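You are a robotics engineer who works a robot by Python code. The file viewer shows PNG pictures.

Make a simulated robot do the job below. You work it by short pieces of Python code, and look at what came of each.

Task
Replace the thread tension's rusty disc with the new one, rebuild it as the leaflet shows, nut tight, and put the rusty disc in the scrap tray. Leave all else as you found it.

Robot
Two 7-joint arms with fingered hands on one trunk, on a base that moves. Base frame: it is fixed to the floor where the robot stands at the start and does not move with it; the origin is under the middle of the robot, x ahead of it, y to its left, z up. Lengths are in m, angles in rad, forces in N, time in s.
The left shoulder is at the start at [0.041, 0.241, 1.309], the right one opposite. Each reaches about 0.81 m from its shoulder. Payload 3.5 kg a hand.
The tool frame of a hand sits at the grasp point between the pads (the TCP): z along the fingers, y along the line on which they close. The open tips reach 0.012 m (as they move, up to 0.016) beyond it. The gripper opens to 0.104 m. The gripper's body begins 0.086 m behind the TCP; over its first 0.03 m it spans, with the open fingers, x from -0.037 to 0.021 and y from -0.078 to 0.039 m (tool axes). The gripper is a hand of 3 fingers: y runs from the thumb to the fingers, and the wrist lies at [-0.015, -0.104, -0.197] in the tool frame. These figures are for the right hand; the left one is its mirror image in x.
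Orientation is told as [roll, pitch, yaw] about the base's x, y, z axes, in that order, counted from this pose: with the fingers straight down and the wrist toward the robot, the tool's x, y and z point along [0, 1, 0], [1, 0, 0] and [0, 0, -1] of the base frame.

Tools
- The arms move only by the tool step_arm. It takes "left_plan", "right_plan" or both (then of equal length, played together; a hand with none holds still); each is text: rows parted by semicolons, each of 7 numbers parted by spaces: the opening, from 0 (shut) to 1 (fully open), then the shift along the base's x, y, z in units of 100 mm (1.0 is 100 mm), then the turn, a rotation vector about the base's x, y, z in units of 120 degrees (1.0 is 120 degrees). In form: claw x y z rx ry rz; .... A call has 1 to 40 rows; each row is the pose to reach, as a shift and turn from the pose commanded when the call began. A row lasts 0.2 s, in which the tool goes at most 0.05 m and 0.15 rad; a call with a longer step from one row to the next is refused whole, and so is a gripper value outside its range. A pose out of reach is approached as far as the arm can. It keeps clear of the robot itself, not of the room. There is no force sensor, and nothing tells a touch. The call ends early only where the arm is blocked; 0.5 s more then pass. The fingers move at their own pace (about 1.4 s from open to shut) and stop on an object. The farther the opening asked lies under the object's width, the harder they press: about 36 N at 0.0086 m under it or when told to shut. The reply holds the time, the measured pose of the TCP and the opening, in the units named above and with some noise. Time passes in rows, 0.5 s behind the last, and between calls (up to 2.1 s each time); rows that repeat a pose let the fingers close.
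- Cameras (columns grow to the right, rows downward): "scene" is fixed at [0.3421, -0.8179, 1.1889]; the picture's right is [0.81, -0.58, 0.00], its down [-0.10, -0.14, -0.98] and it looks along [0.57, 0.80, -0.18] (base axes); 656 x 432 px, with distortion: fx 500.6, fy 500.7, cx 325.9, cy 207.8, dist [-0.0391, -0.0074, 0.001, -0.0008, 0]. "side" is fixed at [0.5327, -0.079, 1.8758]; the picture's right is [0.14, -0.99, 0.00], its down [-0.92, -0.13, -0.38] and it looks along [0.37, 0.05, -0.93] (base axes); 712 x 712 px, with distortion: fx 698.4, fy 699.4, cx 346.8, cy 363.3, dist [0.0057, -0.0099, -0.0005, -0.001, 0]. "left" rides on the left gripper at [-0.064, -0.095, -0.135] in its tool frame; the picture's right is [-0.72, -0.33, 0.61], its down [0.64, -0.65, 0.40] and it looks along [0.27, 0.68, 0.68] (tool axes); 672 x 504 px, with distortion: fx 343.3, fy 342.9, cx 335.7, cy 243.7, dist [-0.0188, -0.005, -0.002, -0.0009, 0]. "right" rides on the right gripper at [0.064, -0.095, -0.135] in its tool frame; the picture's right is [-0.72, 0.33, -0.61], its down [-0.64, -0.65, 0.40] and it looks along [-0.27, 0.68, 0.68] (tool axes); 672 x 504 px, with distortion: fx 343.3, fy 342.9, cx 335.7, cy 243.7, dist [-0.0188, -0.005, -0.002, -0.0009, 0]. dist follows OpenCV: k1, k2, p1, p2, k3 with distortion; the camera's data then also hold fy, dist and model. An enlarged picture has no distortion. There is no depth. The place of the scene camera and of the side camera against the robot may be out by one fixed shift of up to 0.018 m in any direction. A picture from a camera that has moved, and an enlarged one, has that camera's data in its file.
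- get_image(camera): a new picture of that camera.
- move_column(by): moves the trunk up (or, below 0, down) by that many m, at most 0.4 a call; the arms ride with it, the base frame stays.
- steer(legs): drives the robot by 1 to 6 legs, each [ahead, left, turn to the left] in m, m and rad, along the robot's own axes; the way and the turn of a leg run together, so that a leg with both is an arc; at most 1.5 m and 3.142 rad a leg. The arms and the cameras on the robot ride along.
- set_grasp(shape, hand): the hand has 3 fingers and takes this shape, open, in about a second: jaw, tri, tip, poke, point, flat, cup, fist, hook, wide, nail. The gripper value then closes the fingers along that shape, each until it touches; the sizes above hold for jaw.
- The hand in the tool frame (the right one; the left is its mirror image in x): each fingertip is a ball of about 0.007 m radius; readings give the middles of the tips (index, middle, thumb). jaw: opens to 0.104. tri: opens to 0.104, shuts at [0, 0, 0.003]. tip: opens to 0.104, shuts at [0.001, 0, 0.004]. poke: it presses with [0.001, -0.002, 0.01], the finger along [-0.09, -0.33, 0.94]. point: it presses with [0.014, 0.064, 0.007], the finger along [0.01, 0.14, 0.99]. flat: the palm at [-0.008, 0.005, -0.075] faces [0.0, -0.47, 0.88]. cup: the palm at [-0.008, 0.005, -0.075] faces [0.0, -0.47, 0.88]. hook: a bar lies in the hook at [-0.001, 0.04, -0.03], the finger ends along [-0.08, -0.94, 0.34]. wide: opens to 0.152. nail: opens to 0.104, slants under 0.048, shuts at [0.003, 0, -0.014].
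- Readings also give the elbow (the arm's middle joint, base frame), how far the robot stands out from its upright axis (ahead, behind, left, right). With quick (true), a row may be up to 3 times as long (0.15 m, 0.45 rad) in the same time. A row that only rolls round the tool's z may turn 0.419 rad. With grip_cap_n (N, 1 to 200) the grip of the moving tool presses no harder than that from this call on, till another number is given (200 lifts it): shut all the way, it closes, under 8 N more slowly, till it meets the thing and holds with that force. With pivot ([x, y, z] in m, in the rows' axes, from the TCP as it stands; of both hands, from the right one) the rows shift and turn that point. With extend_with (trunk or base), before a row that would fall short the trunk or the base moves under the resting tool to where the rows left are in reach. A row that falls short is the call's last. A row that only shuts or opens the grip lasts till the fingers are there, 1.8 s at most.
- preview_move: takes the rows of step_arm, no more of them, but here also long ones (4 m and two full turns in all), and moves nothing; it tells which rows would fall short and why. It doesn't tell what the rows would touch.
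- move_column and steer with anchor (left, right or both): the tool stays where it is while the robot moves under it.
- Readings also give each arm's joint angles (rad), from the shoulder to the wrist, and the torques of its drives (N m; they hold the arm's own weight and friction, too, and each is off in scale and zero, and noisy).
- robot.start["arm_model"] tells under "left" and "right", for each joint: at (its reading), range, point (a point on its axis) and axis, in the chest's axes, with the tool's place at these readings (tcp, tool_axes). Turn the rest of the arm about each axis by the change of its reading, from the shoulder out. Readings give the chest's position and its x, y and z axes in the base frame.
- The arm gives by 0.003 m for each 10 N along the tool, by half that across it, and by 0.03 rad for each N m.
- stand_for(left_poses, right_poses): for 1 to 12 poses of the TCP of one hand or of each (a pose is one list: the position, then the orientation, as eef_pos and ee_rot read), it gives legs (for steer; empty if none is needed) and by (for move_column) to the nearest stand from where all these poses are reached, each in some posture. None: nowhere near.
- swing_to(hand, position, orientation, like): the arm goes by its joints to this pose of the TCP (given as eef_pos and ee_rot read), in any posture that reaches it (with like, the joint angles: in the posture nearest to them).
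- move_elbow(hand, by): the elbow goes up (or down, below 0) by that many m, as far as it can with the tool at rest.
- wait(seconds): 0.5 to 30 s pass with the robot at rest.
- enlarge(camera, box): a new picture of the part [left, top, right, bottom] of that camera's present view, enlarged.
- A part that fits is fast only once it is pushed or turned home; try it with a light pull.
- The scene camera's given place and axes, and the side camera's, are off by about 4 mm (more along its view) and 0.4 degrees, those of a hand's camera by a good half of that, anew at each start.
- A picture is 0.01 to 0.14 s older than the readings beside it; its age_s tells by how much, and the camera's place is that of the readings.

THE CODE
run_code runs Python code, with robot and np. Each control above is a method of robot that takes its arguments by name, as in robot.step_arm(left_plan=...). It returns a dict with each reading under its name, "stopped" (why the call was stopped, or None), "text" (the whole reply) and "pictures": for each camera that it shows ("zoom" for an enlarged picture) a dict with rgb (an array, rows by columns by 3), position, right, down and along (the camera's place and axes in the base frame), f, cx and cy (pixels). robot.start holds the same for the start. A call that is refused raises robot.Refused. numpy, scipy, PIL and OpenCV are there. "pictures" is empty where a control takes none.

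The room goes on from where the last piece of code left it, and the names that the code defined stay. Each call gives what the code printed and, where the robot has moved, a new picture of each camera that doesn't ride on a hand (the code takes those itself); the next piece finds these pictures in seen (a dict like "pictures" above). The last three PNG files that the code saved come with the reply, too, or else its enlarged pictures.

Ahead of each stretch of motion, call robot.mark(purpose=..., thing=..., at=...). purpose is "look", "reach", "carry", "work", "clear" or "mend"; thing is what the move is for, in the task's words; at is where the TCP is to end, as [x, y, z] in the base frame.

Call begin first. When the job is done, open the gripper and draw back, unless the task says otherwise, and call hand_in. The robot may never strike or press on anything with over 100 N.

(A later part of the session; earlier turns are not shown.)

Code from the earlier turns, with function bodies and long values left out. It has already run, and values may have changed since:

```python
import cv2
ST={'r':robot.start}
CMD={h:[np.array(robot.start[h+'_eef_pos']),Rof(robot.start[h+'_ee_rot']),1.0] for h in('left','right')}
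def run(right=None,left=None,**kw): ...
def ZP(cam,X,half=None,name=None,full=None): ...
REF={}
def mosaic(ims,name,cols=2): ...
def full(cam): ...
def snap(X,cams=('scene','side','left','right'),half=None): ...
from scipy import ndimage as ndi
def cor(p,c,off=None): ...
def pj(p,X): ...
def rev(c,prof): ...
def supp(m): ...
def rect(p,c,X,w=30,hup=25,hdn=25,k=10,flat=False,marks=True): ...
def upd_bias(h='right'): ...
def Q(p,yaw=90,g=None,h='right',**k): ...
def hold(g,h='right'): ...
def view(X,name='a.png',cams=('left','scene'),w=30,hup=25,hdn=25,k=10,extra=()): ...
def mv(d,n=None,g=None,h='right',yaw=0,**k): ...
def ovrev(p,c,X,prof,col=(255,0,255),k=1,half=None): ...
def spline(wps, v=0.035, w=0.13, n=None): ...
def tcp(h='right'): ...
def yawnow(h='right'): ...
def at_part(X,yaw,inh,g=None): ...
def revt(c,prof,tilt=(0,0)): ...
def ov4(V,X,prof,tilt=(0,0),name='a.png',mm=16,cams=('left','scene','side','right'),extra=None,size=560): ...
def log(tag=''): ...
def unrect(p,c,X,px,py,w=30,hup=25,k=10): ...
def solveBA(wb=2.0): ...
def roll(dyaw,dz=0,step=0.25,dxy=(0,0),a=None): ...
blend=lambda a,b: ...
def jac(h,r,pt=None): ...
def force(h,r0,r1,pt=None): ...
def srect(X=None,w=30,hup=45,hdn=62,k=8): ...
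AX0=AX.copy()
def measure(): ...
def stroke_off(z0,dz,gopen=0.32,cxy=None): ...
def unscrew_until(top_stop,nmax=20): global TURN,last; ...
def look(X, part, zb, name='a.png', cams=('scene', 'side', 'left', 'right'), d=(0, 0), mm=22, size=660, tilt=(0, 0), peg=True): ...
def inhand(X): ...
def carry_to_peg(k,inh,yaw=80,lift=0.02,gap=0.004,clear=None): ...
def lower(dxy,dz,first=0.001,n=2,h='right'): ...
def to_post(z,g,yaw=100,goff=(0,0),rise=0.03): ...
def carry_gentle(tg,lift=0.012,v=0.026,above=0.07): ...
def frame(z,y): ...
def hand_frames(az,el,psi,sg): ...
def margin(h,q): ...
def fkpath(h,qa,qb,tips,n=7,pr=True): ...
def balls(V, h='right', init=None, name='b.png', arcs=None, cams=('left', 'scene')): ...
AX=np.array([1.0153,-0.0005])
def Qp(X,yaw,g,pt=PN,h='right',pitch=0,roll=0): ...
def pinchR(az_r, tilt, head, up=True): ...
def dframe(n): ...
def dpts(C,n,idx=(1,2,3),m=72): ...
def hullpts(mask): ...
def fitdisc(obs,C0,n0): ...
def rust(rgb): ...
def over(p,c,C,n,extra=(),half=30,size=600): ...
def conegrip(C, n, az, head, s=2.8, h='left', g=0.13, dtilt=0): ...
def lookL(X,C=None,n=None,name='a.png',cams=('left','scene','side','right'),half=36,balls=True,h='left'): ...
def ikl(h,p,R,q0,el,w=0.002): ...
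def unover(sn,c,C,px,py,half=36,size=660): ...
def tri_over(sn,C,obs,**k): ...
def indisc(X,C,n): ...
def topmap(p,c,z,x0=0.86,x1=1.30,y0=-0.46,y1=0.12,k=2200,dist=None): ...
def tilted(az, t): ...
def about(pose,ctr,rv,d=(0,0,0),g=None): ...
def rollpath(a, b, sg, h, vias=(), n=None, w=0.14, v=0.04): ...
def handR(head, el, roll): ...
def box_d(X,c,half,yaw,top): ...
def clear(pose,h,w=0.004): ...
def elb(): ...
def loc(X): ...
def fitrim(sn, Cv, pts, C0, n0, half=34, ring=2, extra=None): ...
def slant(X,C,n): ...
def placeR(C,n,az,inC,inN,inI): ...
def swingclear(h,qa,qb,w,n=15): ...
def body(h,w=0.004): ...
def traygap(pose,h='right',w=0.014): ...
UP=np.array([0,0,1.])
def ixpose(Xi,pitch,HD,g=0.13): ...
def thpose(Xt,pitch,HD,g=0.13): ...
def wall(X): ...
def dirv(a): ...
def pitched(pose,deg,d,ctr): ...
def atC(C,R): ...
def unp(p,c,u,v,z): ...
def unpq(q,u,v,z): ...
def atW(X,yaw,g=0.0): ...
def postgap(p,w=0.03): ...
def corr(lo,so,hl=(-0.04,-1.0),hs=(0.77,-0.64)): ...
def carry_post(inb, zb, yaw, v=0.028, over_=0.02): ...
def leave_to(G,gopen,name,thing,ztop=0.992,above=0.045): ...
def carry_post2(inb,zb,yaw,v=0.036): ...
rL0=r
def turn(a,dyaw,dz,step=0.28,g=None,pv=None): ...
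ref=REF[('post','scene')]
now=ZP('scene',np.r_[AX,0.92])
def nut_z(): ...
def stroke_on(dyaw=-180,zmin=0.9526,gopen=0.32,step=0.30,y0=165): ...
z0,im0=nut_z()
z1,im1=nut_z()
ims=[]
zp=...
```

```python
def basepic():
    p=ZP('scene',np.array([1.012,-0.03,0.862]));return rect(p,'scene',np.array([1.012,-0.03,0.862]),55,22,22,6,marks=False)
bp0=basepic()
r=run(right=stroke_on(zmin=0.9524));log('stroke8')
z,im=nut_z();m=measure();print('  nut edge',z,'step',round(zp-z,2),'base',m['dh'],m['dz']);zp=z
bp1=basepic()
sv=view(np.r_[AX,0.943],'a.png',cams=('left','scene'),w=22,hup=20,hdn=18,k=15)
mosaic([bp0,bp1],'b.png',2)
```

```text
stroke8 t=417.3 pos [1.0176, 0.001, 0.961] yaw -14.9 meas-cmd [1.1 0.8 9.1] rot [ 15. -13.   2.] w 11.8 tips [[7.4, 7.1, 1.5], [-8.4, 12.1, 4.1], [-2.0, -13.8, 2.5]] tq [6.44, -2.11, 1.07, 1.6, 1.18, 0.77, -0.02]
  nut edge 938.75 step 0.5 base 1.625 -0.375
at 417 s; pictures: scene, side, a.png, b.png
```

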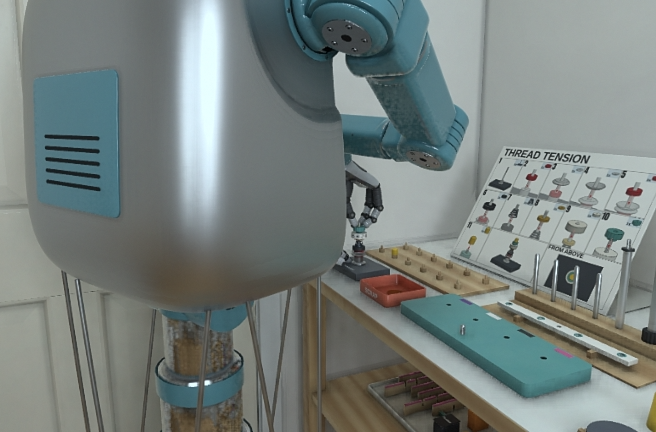

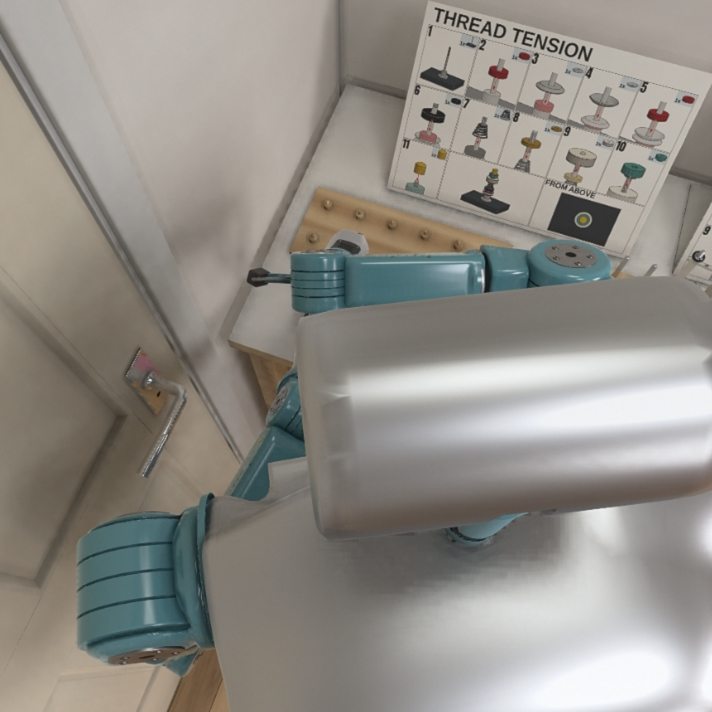

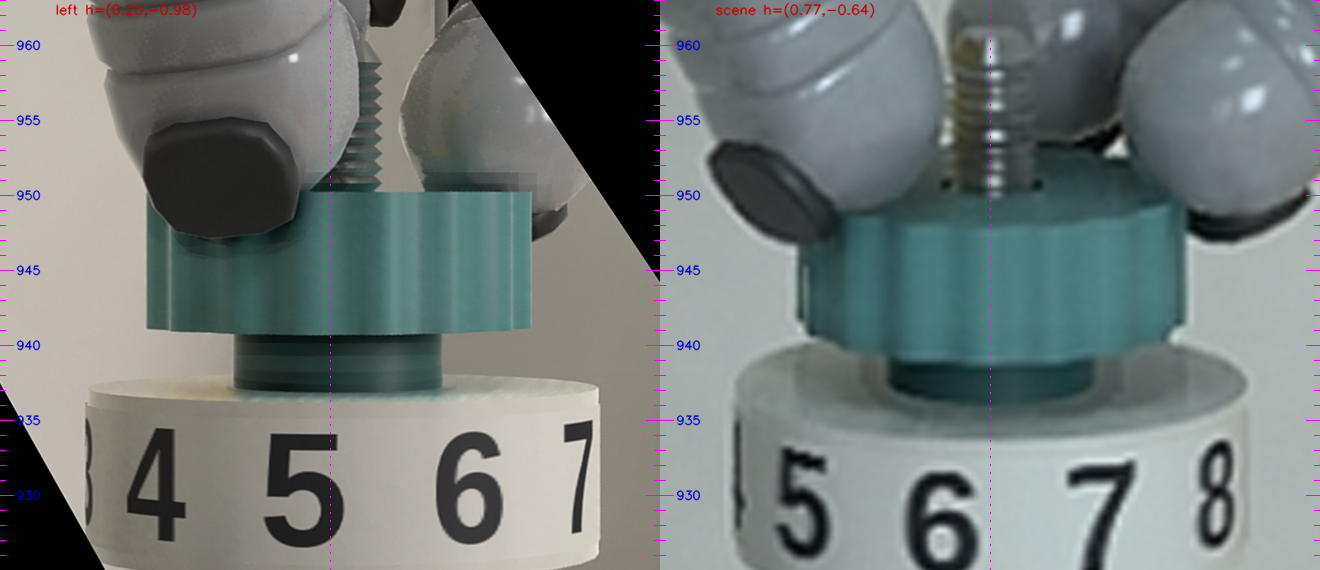

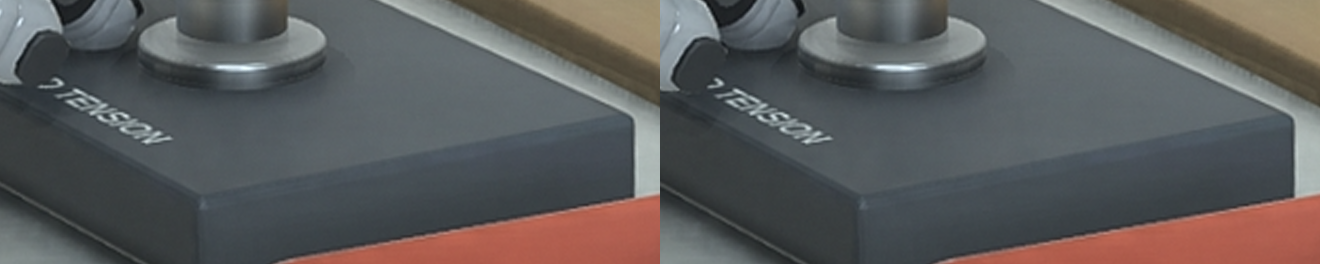

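```python
a=CMD['right'];rows=[[a[0]+UP*0.006,a[1].copy(),0.32]]
rows+=turn(rows[-1],100-yawnow(),0.9509-rows[-1][0][2],step=0.33)
r=run(right=rows);log('open');rOpen=r
s0=view(np.r_[AX,0.943],'a.png',cams=('left','scene'),w=30,hup=18,hdn=16,k=11)
```

```text
open t=419.7 pos [1.0128, 0.0014, 0.9521] yaw 100.0 meas-cmd [-0.7  0.5  1.2] rot [-0. -4. -0.] w 33.1 tips [[9.5, 24.8, 4.1], [-8.9, 23.9, 3.3], [0.0, -24.9, 2.9]] tq [14.23, 0.8, 5.52, 1.58, 0.24, 0.59, 0.04]
at 420 s; pictures: scene, side, a.png
```

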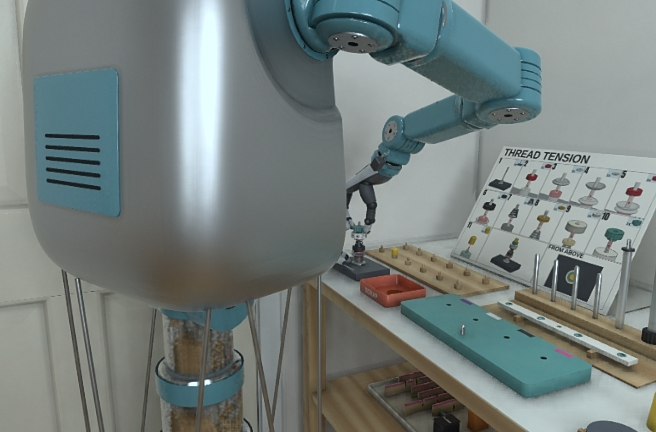

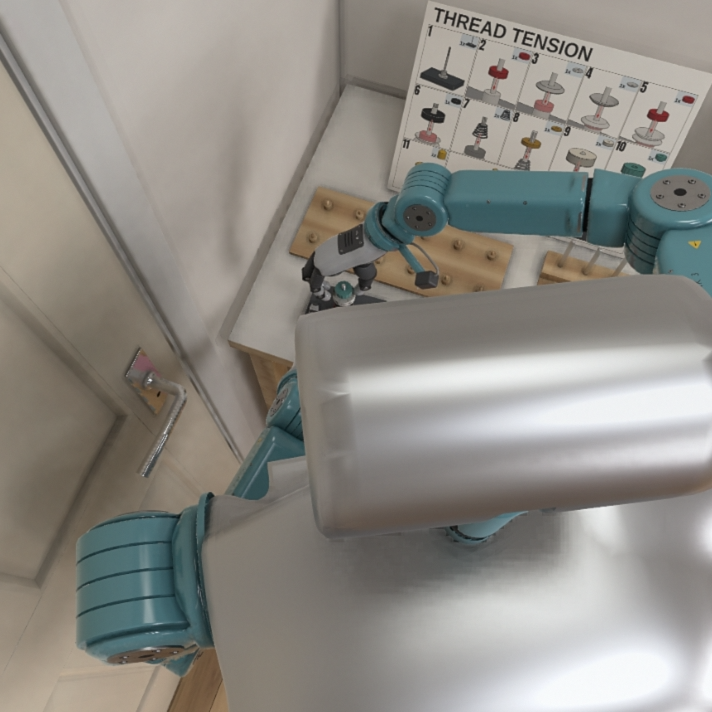

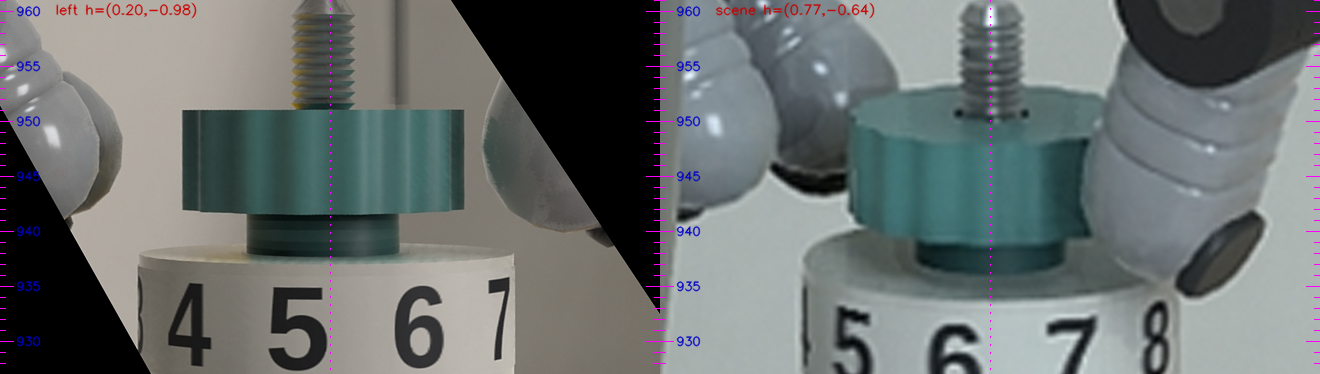

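```python
def flutes(cam='side',zt=0.9506):
    X=np.r_[AX,zt];p=ZP(cam,X,full=full(cam) if cam=='right' else None,half=66 if cam=='right' else None);k=20
    im=rect(p,cam,X,18,18,18,k,flat=True,marks=False);f=im.astype(float)
    return im
def outline(im,k=20):
    f=im.astype(float);t=(f[...,1]-f[...,0])/(f[...,1]+10)
    th=np.radians(np.arange(-180,180,1.0));rr=np.arange(10.5,15,0.05)
    # theta from +x (up), counter-clockwise
    u=18*k-np.outer(np.sin(th),rr)*k;v=18*k-np.outer(np.cos(th),rr)*k
    s=ndi.map_coordinates(t,[v,u],order=1);lvl=np.median(s[:,:10])
    return np.degrees(th),10.5+0.05*np.clip(s/lvl,0,1).sum(1)
def phase(im,lo=-45,hi=45):
    th,ro=outline(im);m=(th>lo)&(th<hi);x=ro[m]-np.polyval(np.polyfit(th[m],ro[m],2),th[m])
    c=(x*np.exp(1j*16*np.radians(th[m]))).mean();return round(np.degrees(np.angle(c))/16,1),round(abs(c)*2,3)
a=mv([0.0002,-0.0012,-0.0009],n=1);a+=[[a[-1][0],a[-1][1],0.0]]
r=run(right=a,grip_cap_n=25);log('grip25');rG=r
F0=flutes();R0_=flutes('right');print(phase(F0))
r=run(right=turn(CMD['right'],-10,0));log('t10')
F1=flutes();R1_=flutes('right');print(phase(F1),nut_z()[0],measure())
mosaic([F0,F1,R0_,R1_],'a.png',2)
```

```text
grip25 t=421.8 pos [1.0129, -0.0009, 0.9502] yaw 99.8 meas-cmd [-0.8 -0.6  0.2] rot [-2. -1. -4.] w 18.3 tips [[8.1, 13.5, 3.3], [-8.6, 15.1, 3.0], [0.6, -18.7, 1.7]] tq [14.27, 0.76, 5.65, 0.35, -0.13, 0.92, -0.13]
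(np.float64(3.3), np.float64(0.287))
t10 t=422.8 pos [1.0133, -0.0027, 0.9508] yaw 90.0 meas-cmd [-0.5 -2.6  0.8] rot [-2.  0. -1.] w 13.9 tips [[9.5, 10.9, 4.0], [-9.9, 12.6, 3.5], [1.4, -17.1, 3.0]] tq [15.18, -1.05, 7.02, 0.65, -0.18, 1.74, 0.02]
(np.float64(10.8), np.float64(0.269)) 938.75 {'dh': 1.625, 'dz': -0.375, 'score': 0.86, 'nut_top': None}
at 423 s; pictures: scene, side, a.png
```

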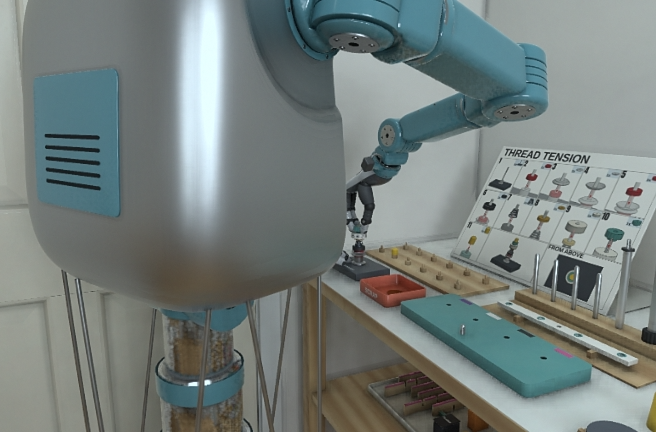

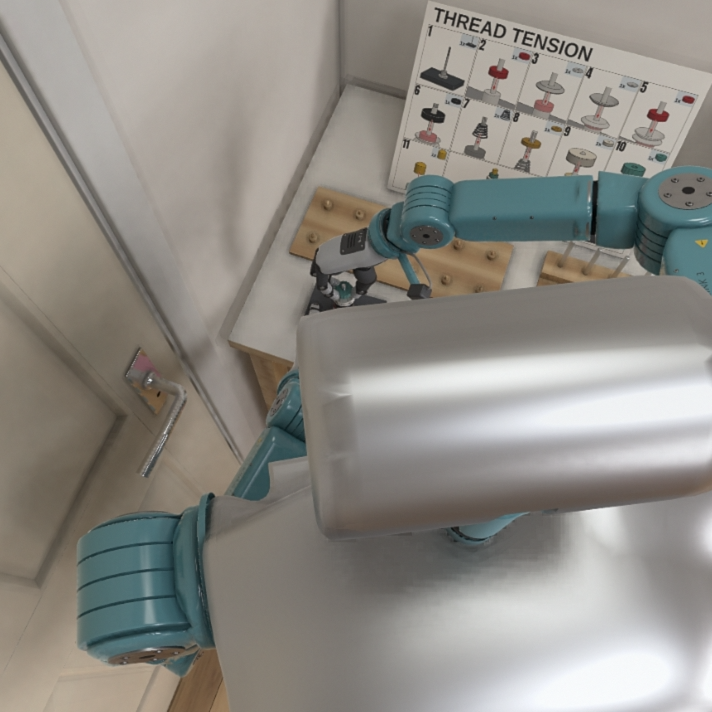

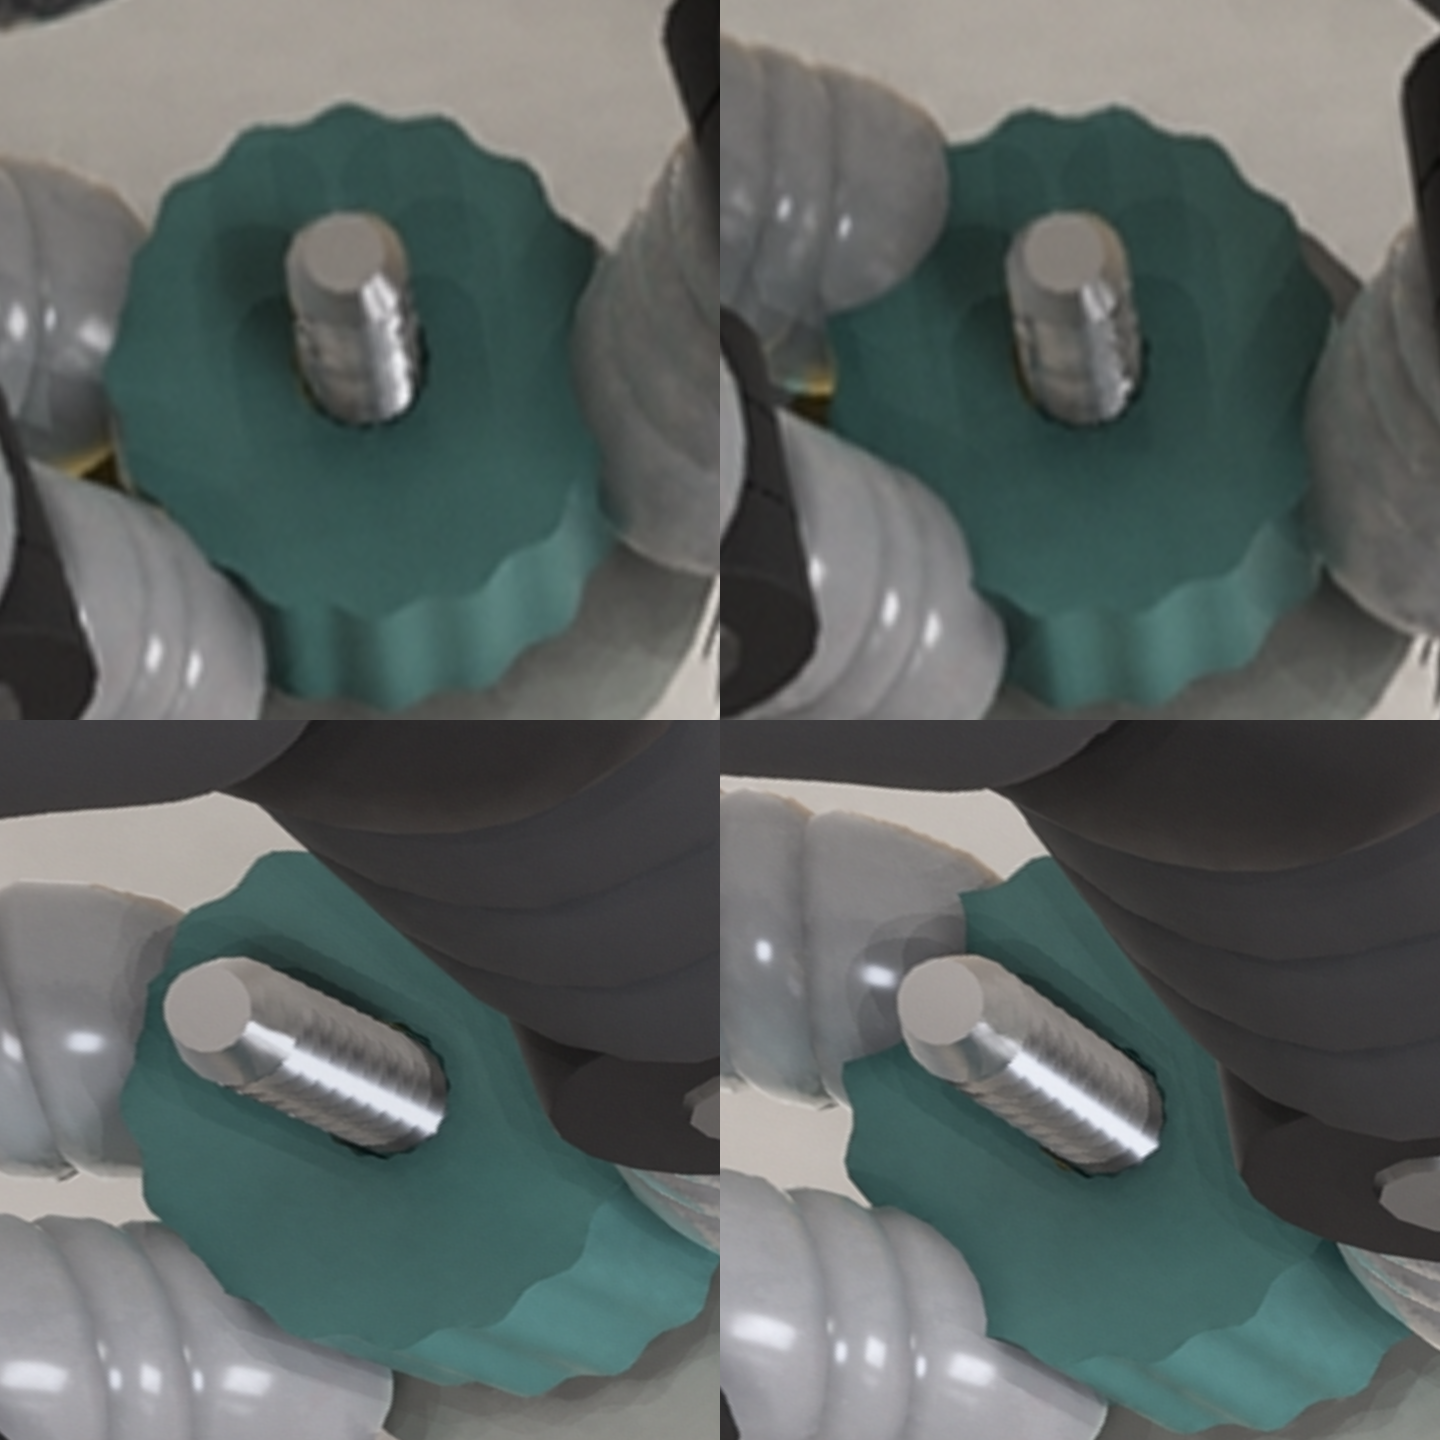

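```python
def tstep(dy,name):
    global FP
    r=run(right=turn(CMD['right'],dy,dy/360*0.001,step=0.2));log(name)
    F=flutes();m=measure();print('   phase',phase(F),phase(F,-30,30),'edge',nut_z()[0],m['dh'],m['dz'],'F',np.round(force('right',rOpen,r),1))
    sv=snap(np.r_[AX,0.945],cams=('left','scene'))
    mosaic([FP,F]+[rect(sv[c],c,np.r_[AX,0.943],30,18,16,12) for c in('left','scene')],'a.png',2);FP=F
    mosaic([bp0,basepic()],'b.png',2)
FP=F1
tstep(-15,'t25')
```

```text
t25 t=423.8 pos [1.0132, -0.0023, 0.9505] yaw 75.2 meas-cmd [-0.7 -2.4  0.5] rot [-6.  3.  4.] w 14.2 tips [[9.4, 10.9, 3.0], [-9.9, 12.6, 3.5], [1.4, -17.1, 3.0]] tq [13.22, -0.53, 6.16, 1.28, -0.41, 1.09, 0.1]
   phase (np.float64(-3.4), np.float64(0.326)) (np.float64(-4.2), np.float64(0.367)) edge 965.0 1.625 -0.375 F [-2.5 -6.2  4.4]
at 424 s; pictures: scene, side, a.png, b.png
```

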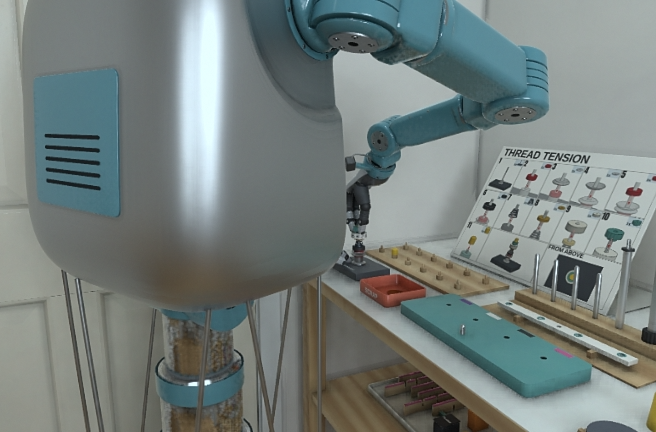

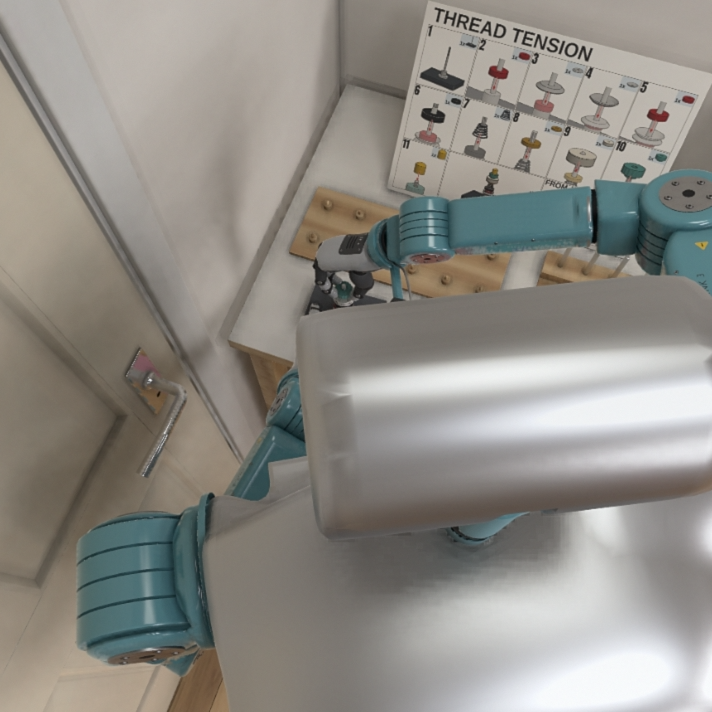

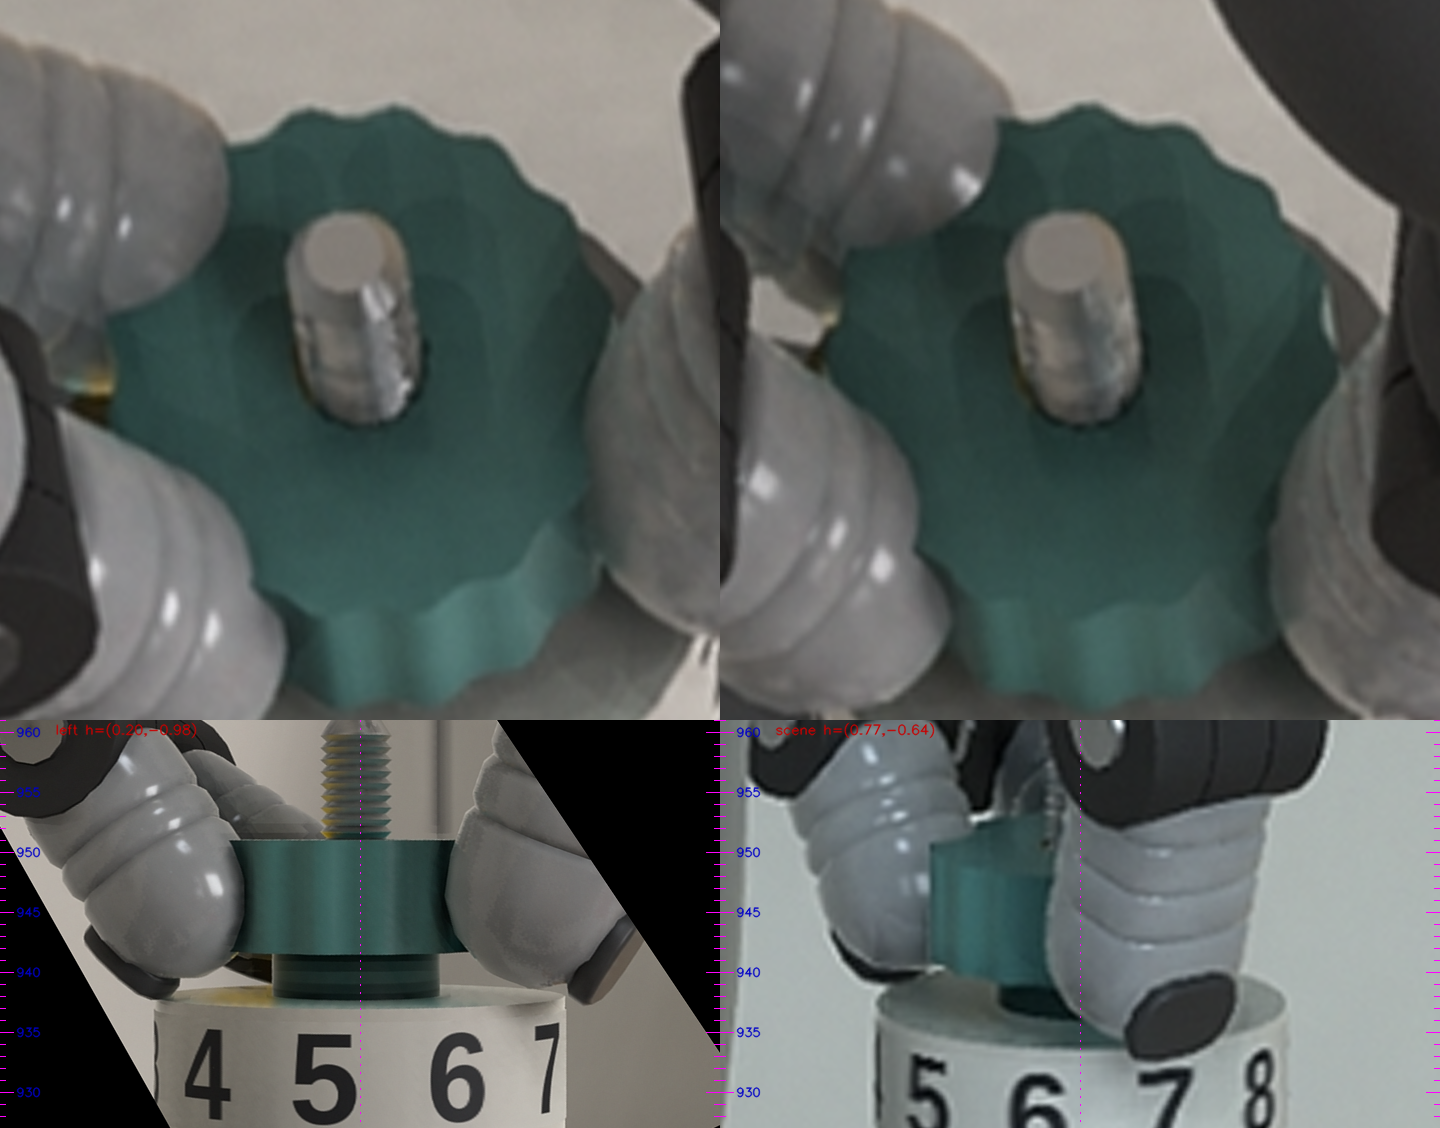

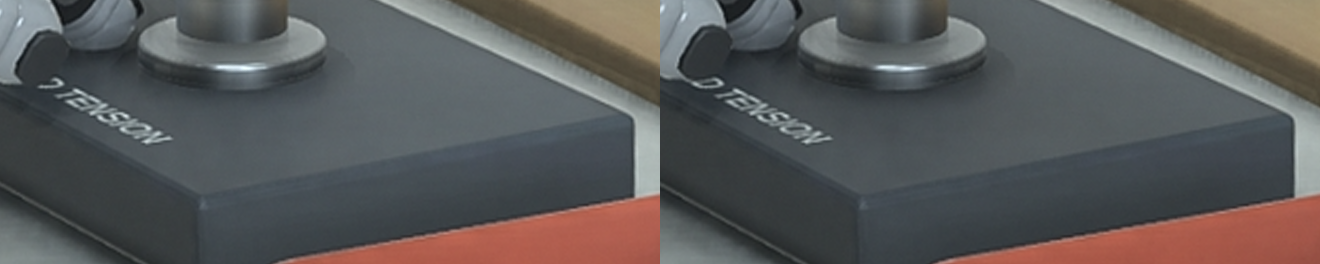

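```python
def baseshift(bp):
    out=[]
    for (x,y) in((200,210),(615,125),(125,120)):
        t=bp0[y-22:y+22,x-24:x+24].astype(np.float32);x0=max(x-70,0);s=bp[y-34:y+34,x0:min(x+70,660)].astype(np.float32)
        m=cv2.matchTemplate(s,t,cv2.TM_CCOEFF_NORMED);_,sc,_,loc=cv2.minMaxLoc(m);out.append((round((x0+loc[0]-(x-24))/6,1),round((loc[1]-12)/6,1)))
    return out
ph=-3.4
for i in range(6):
    if yawnow()-15<-15.5: break
    r=run(right=turn(CMD['right'],-15,-0.00004,step=0.2));log('t')
    F=flutes();
    # phase from the free arc of the outline that faces away from the camera, or toward the back
    p1=phase(F,-40,40)[0];p2=phase(F,-100,-30)[0]
    bs=baseshift(basepic());dp=(p1-ph+15+11.25)%22.5-11.25
    print('   phase',p1,p2,'lag',round(dp,1),'base',bs,'F',np.round(force('right',rOpen,r),1))
    mosaic([FP,F],'a.png',2);FP=F;ph=p1
    if abs(dp)>4 or max(abs(b[0]) for b in bs)>0.6 or (np.array(r['right_eef_pos'])-CMD['right'][0])[2]>0.003: break
sv=view(np.r_[AX,0.943],'b.png',cams=('left','scene'),w=30,hup=18,hdn=16,k=11)
```

```text
t t=425.0 pos [1.0131, -0.0013, 0.9529] yaw 59.8 meas-cmd [-0.9 -1.7  3. ] rot [-0. -8. -3.] w 11.1 tips [[10.3, 10.0, 3.0], [-9.2, 11.7, 4.2], [1.5, -13.4, 2.6]] tq [11.22, -1.42, 4.77, 2.19, 0.33, 1.5, 0.2]
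   phase -6.7 6.8 lag -10.8 base [(0.0, 0.0), (0.0, 0.0), (0.0, 0.0)] F [ 0.6 -7.4  7. ]
at 425 s; pictures: scene, side, a.png, b.png
```

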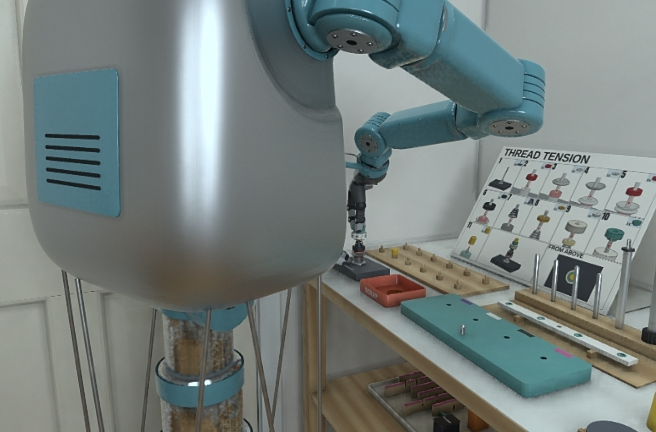

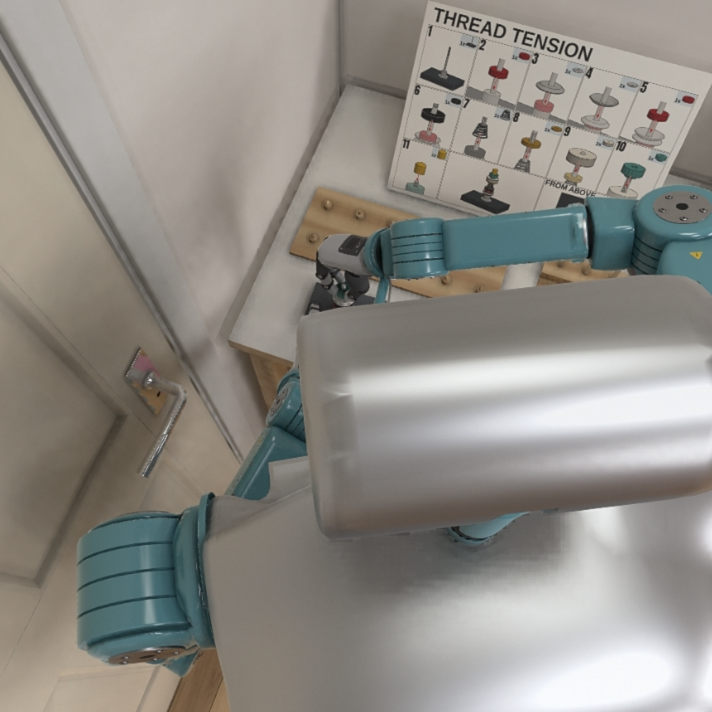

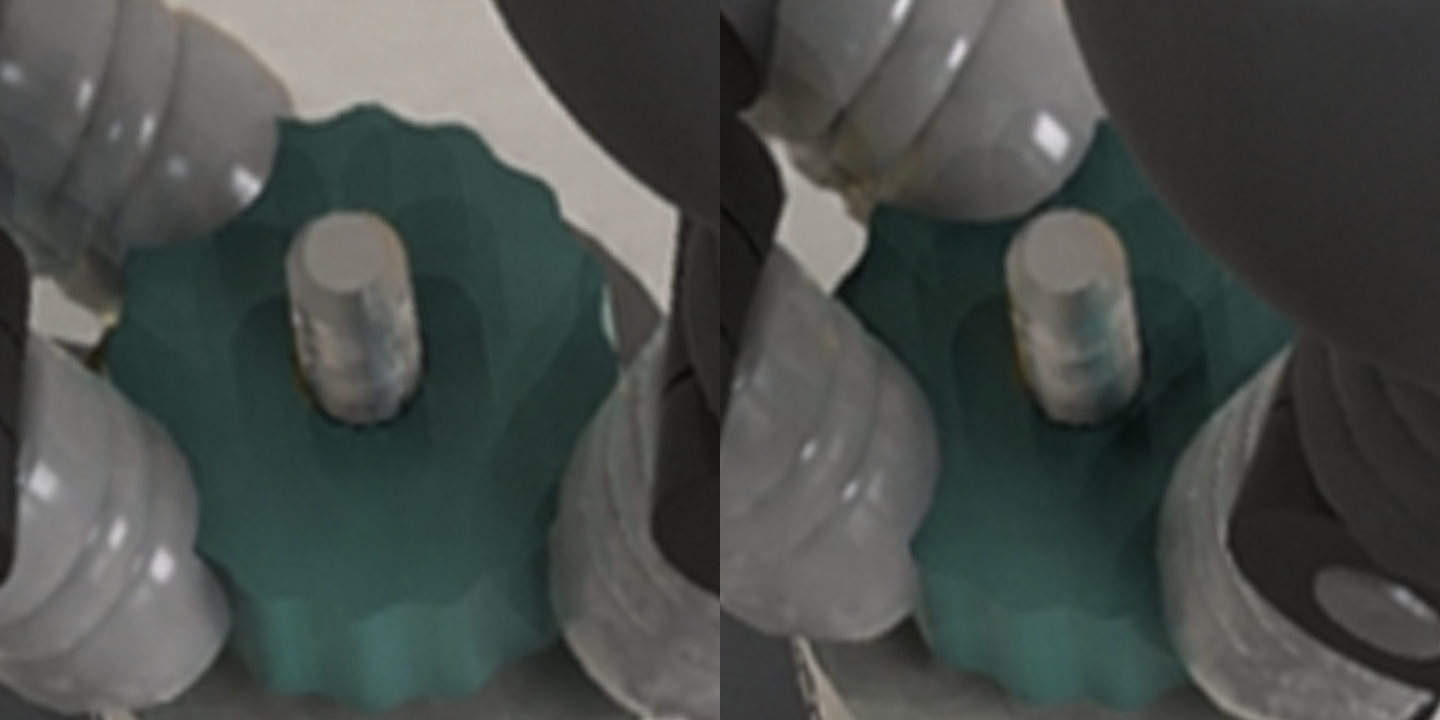

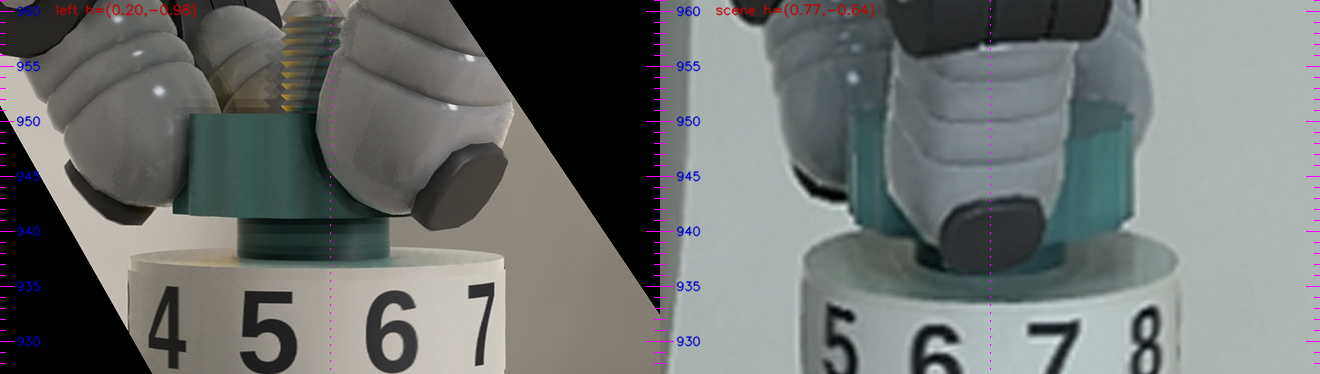

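```python
rT=ST['r']
r=run(right=hold(0.32));log('open')
def wrench(h,r0,r1):
    J=jac(h,r1,None);w=1/np.array([.5,.5,.35,.35,.12,.12,.08])
    d=np.array(r1[h+'_joint torques'])-np.array(r0[h+'_joint torques'])
    A=J.T*w[:,None];A=np.vstack([A,np.diag([0,0,0,1/0.3,1/0.3,0])]);b=np.r_[d*w,np.zeros(6)]
    x=-np.linalg.lstsq(A,b,rcond=None)[0];cov=np.linalg.inv(A.T@A);return np.round(x,2),np.round(np.sqrt(np.diag(cov)),2)
print(wrench('right',r,rT))
print('left',force('left',rL0,r),r['left_eef_pos'])
F=flutes();print(nut_z()[0])
refS=REF[('post','side')]
sv=snap(np.r_[AX,0.945],cams=('left','scene'))
mosaic([F,rect(sv['left'],'left',np.r_[AX,0.943],24,15,15,15),rect(ref,'scene',np.r_[AX0+np.array([-0.0031*0.77,0.0031*0.64]),0.935],24,22,26,15),rect(sv['scene'],'scene',np.r_[AX,0.935],24,22,26,15)],'a.png',2)
```

```text
open t=426.3 pos [1.0129, -0.0004, 0.95] yaw 59.9 meas-cmd [-1.1 -0.8  0.1] rot [-2. -3. -2.] w 30.4 tips [[9.5, 24.6, 4.3], [-8.9, 22.5, 3.6], [0.5, -24.1, 3.2]] tq [12.31, 0.18, 5.54, 2.12, -0.26, 0.6, 0.04]
(array([ 0.03, -4.45,  4.25, -0.1 , -0.48, -0.25]), array([0.94, 1.42, 1.13, 0.23, 0.21, 0.15]))
left [ 5.0528 -1.9952 15.184 ] [0.9117, 0.043, 0.8418]
965.0
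at 426 s; pictures: scene, side, a.png
```

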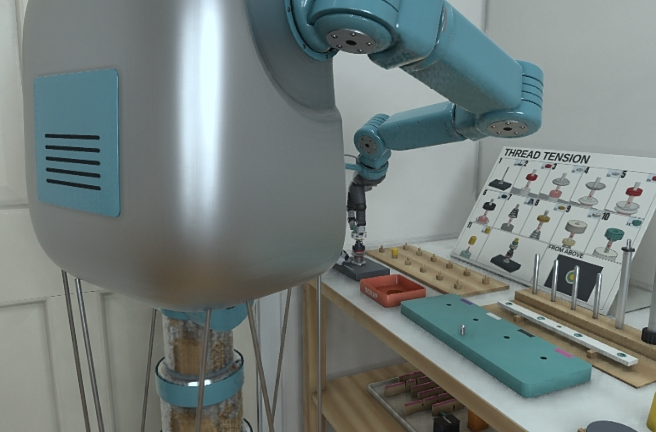

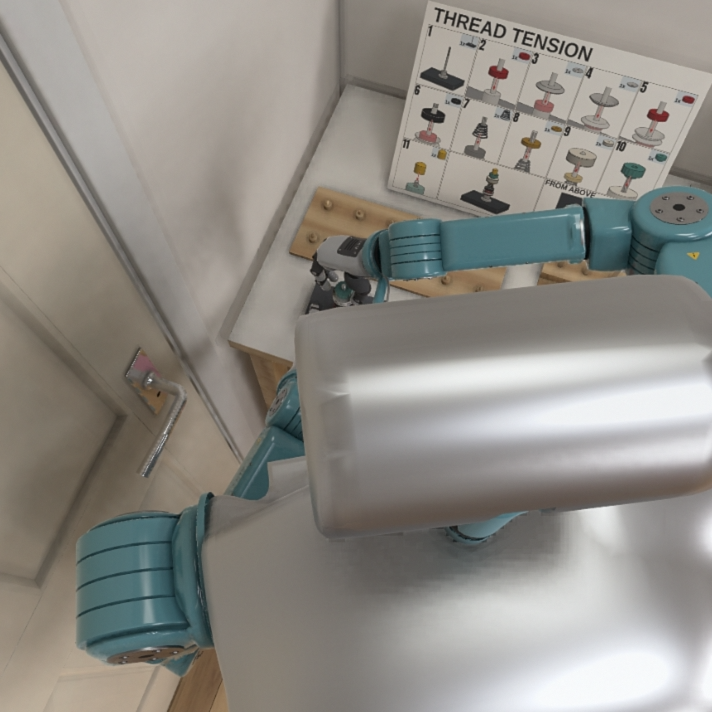

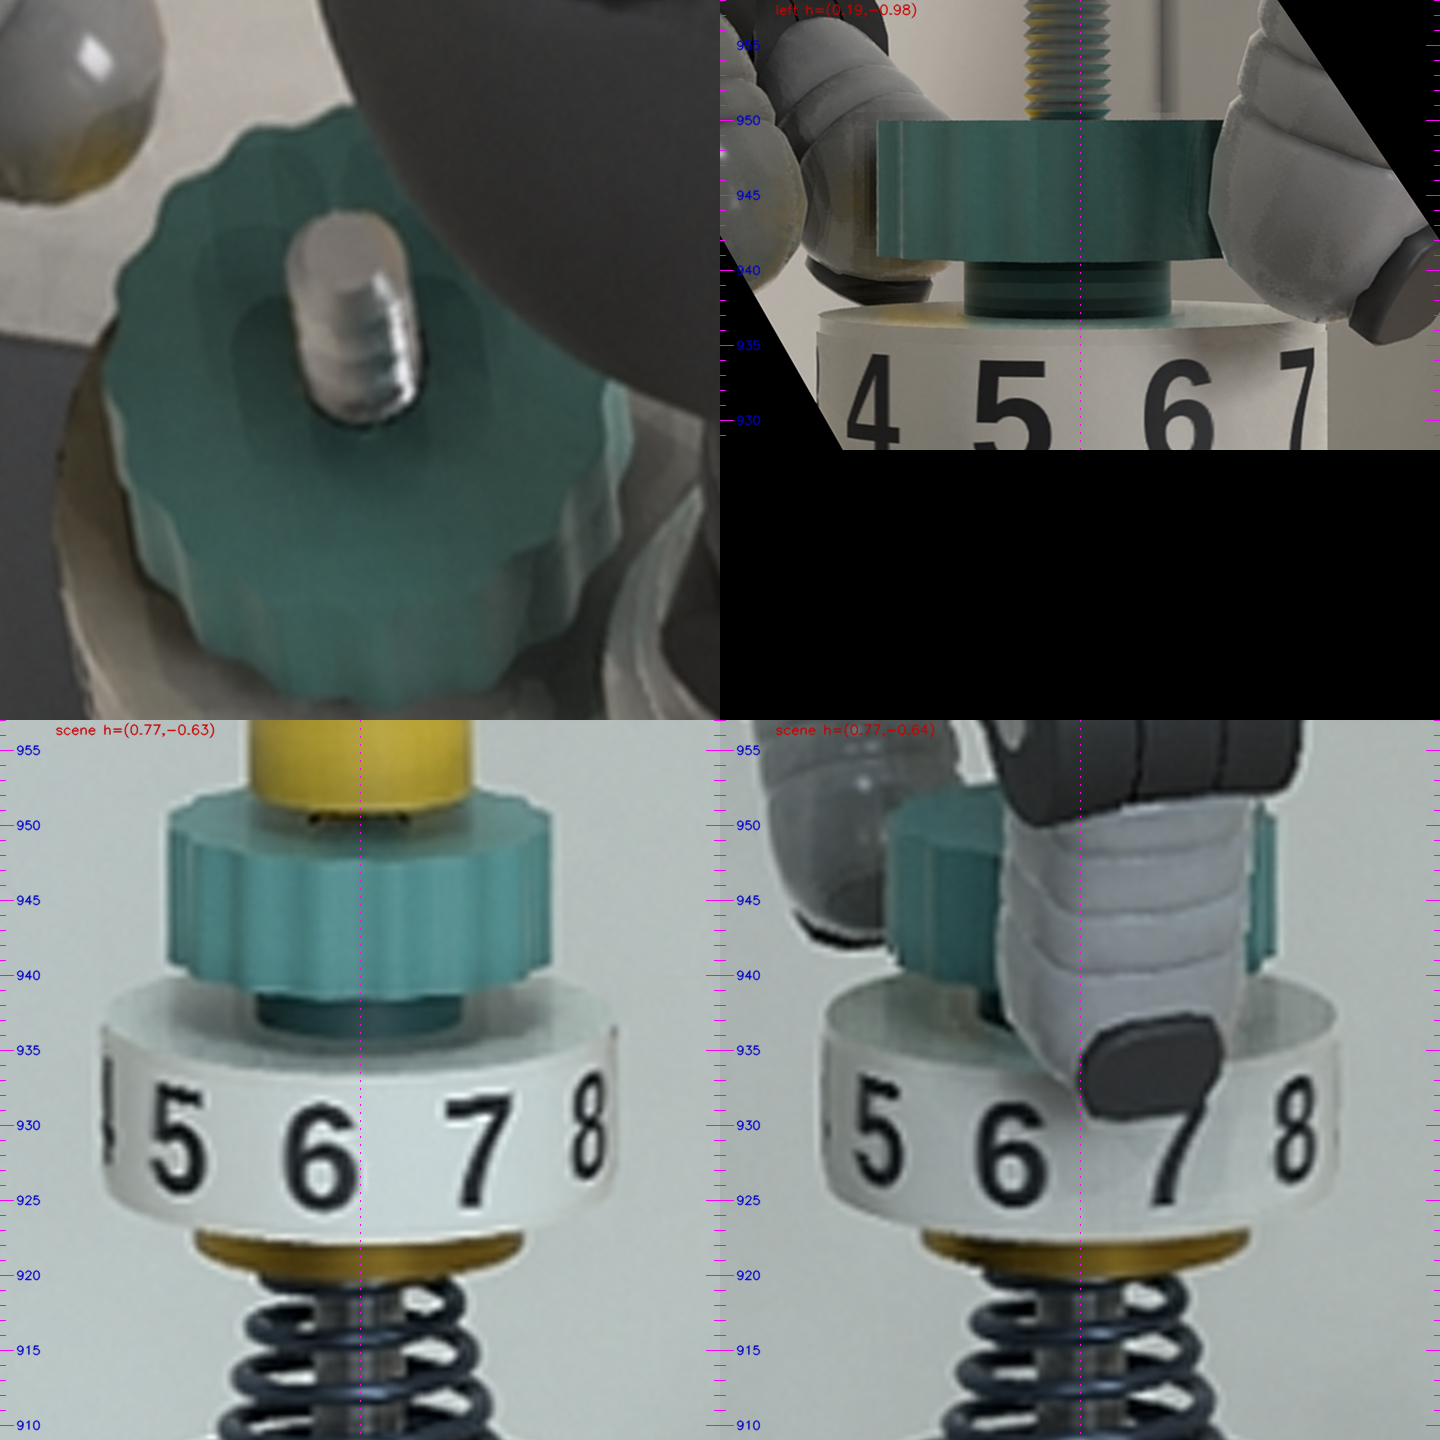

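```python
def ph_now():
    F=flutes();y=yawnow();return F,phase(F,max(y-140,-50),min(y-62,55))
a=CMD['right'];rows=turn(a,135-yawnow(),0.0,step=0.33)
r=run(right=rows);rOpen=r;F,p=ph_now();print('open',p);FP=F
r=run(right=hold(0.0),grip_cap_n=20);log('grip20');F,p=ph_now();print(p);ph=p[0]
for i in range(4):
    r=run(right=turn(CMD['right'],-15,-0.0015 if i==0 else -0.00004,step=0.2));log('t')
    F,p=ph_now();bs=baseshift(basepic());dp=(p[0]-ph+15+5)%22.5-5
    print('   phase',p,'lag',round(dp,1),'base',bs,'wrench',wrench('right',rOpen,r)[0])
    mosaic([FP,F],'a.png',2);FP=F;ph=p[0]
    if abs(dp)>4 or max(abs(b[0]) for b in bs)>0.6 or (np.array(r['right_eef_pos'])-CMD['right'][0])[2]>0.004: break
sv=view(np.r_[AX,0.943],'b.png',cams=('left','scene'),w=30,hup=18,hdn=16,k=11)
```

```text
open (np.float64(3.2), np.float64(0.274))
grip20 t=428.9 pos [1.0131, -0.0021, 0.9525] yaw 134.9 meas-cmd [-0.8 -1.1  2.6] rot [-1. -3. -2.] w 16.6 tips [[8.5, 13.3, 4.3], [-8.6, 14.6, 2.9], [-0.7, -19.6, 2.4]] tq [13.47, -1.38, 4.29, 1.96, 0.91, 0.43, 0.03]
(np.float64(3.2), np.float64(0.273))
t t=430.1 pos [1.0142, 0.002, 0.9541] yaw 120.2 meas-cmd [0.4 2.7 5.7] rot [ 6. -1.  4.] w 4.7 tips [[11.6, 12.1, 5.8], [-8.8, 14.6, 5.1], [-4.7, -21.2, 4.7]] tq [10.77, 0.27, 2.5, -0.01, -0.21, 0.35, -0.11]
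   phase (np.float64(-1.8), np.float64(0.297)) lag 10.0 base [(0.0, 0.0), (0.0, 0.0), (0.0, 0.0)] wrench [-1.83 -2.42  9.53 -0.13 -0.18 -0.02]
at 430 s; pictures: scene, side, a.png, b.png
```

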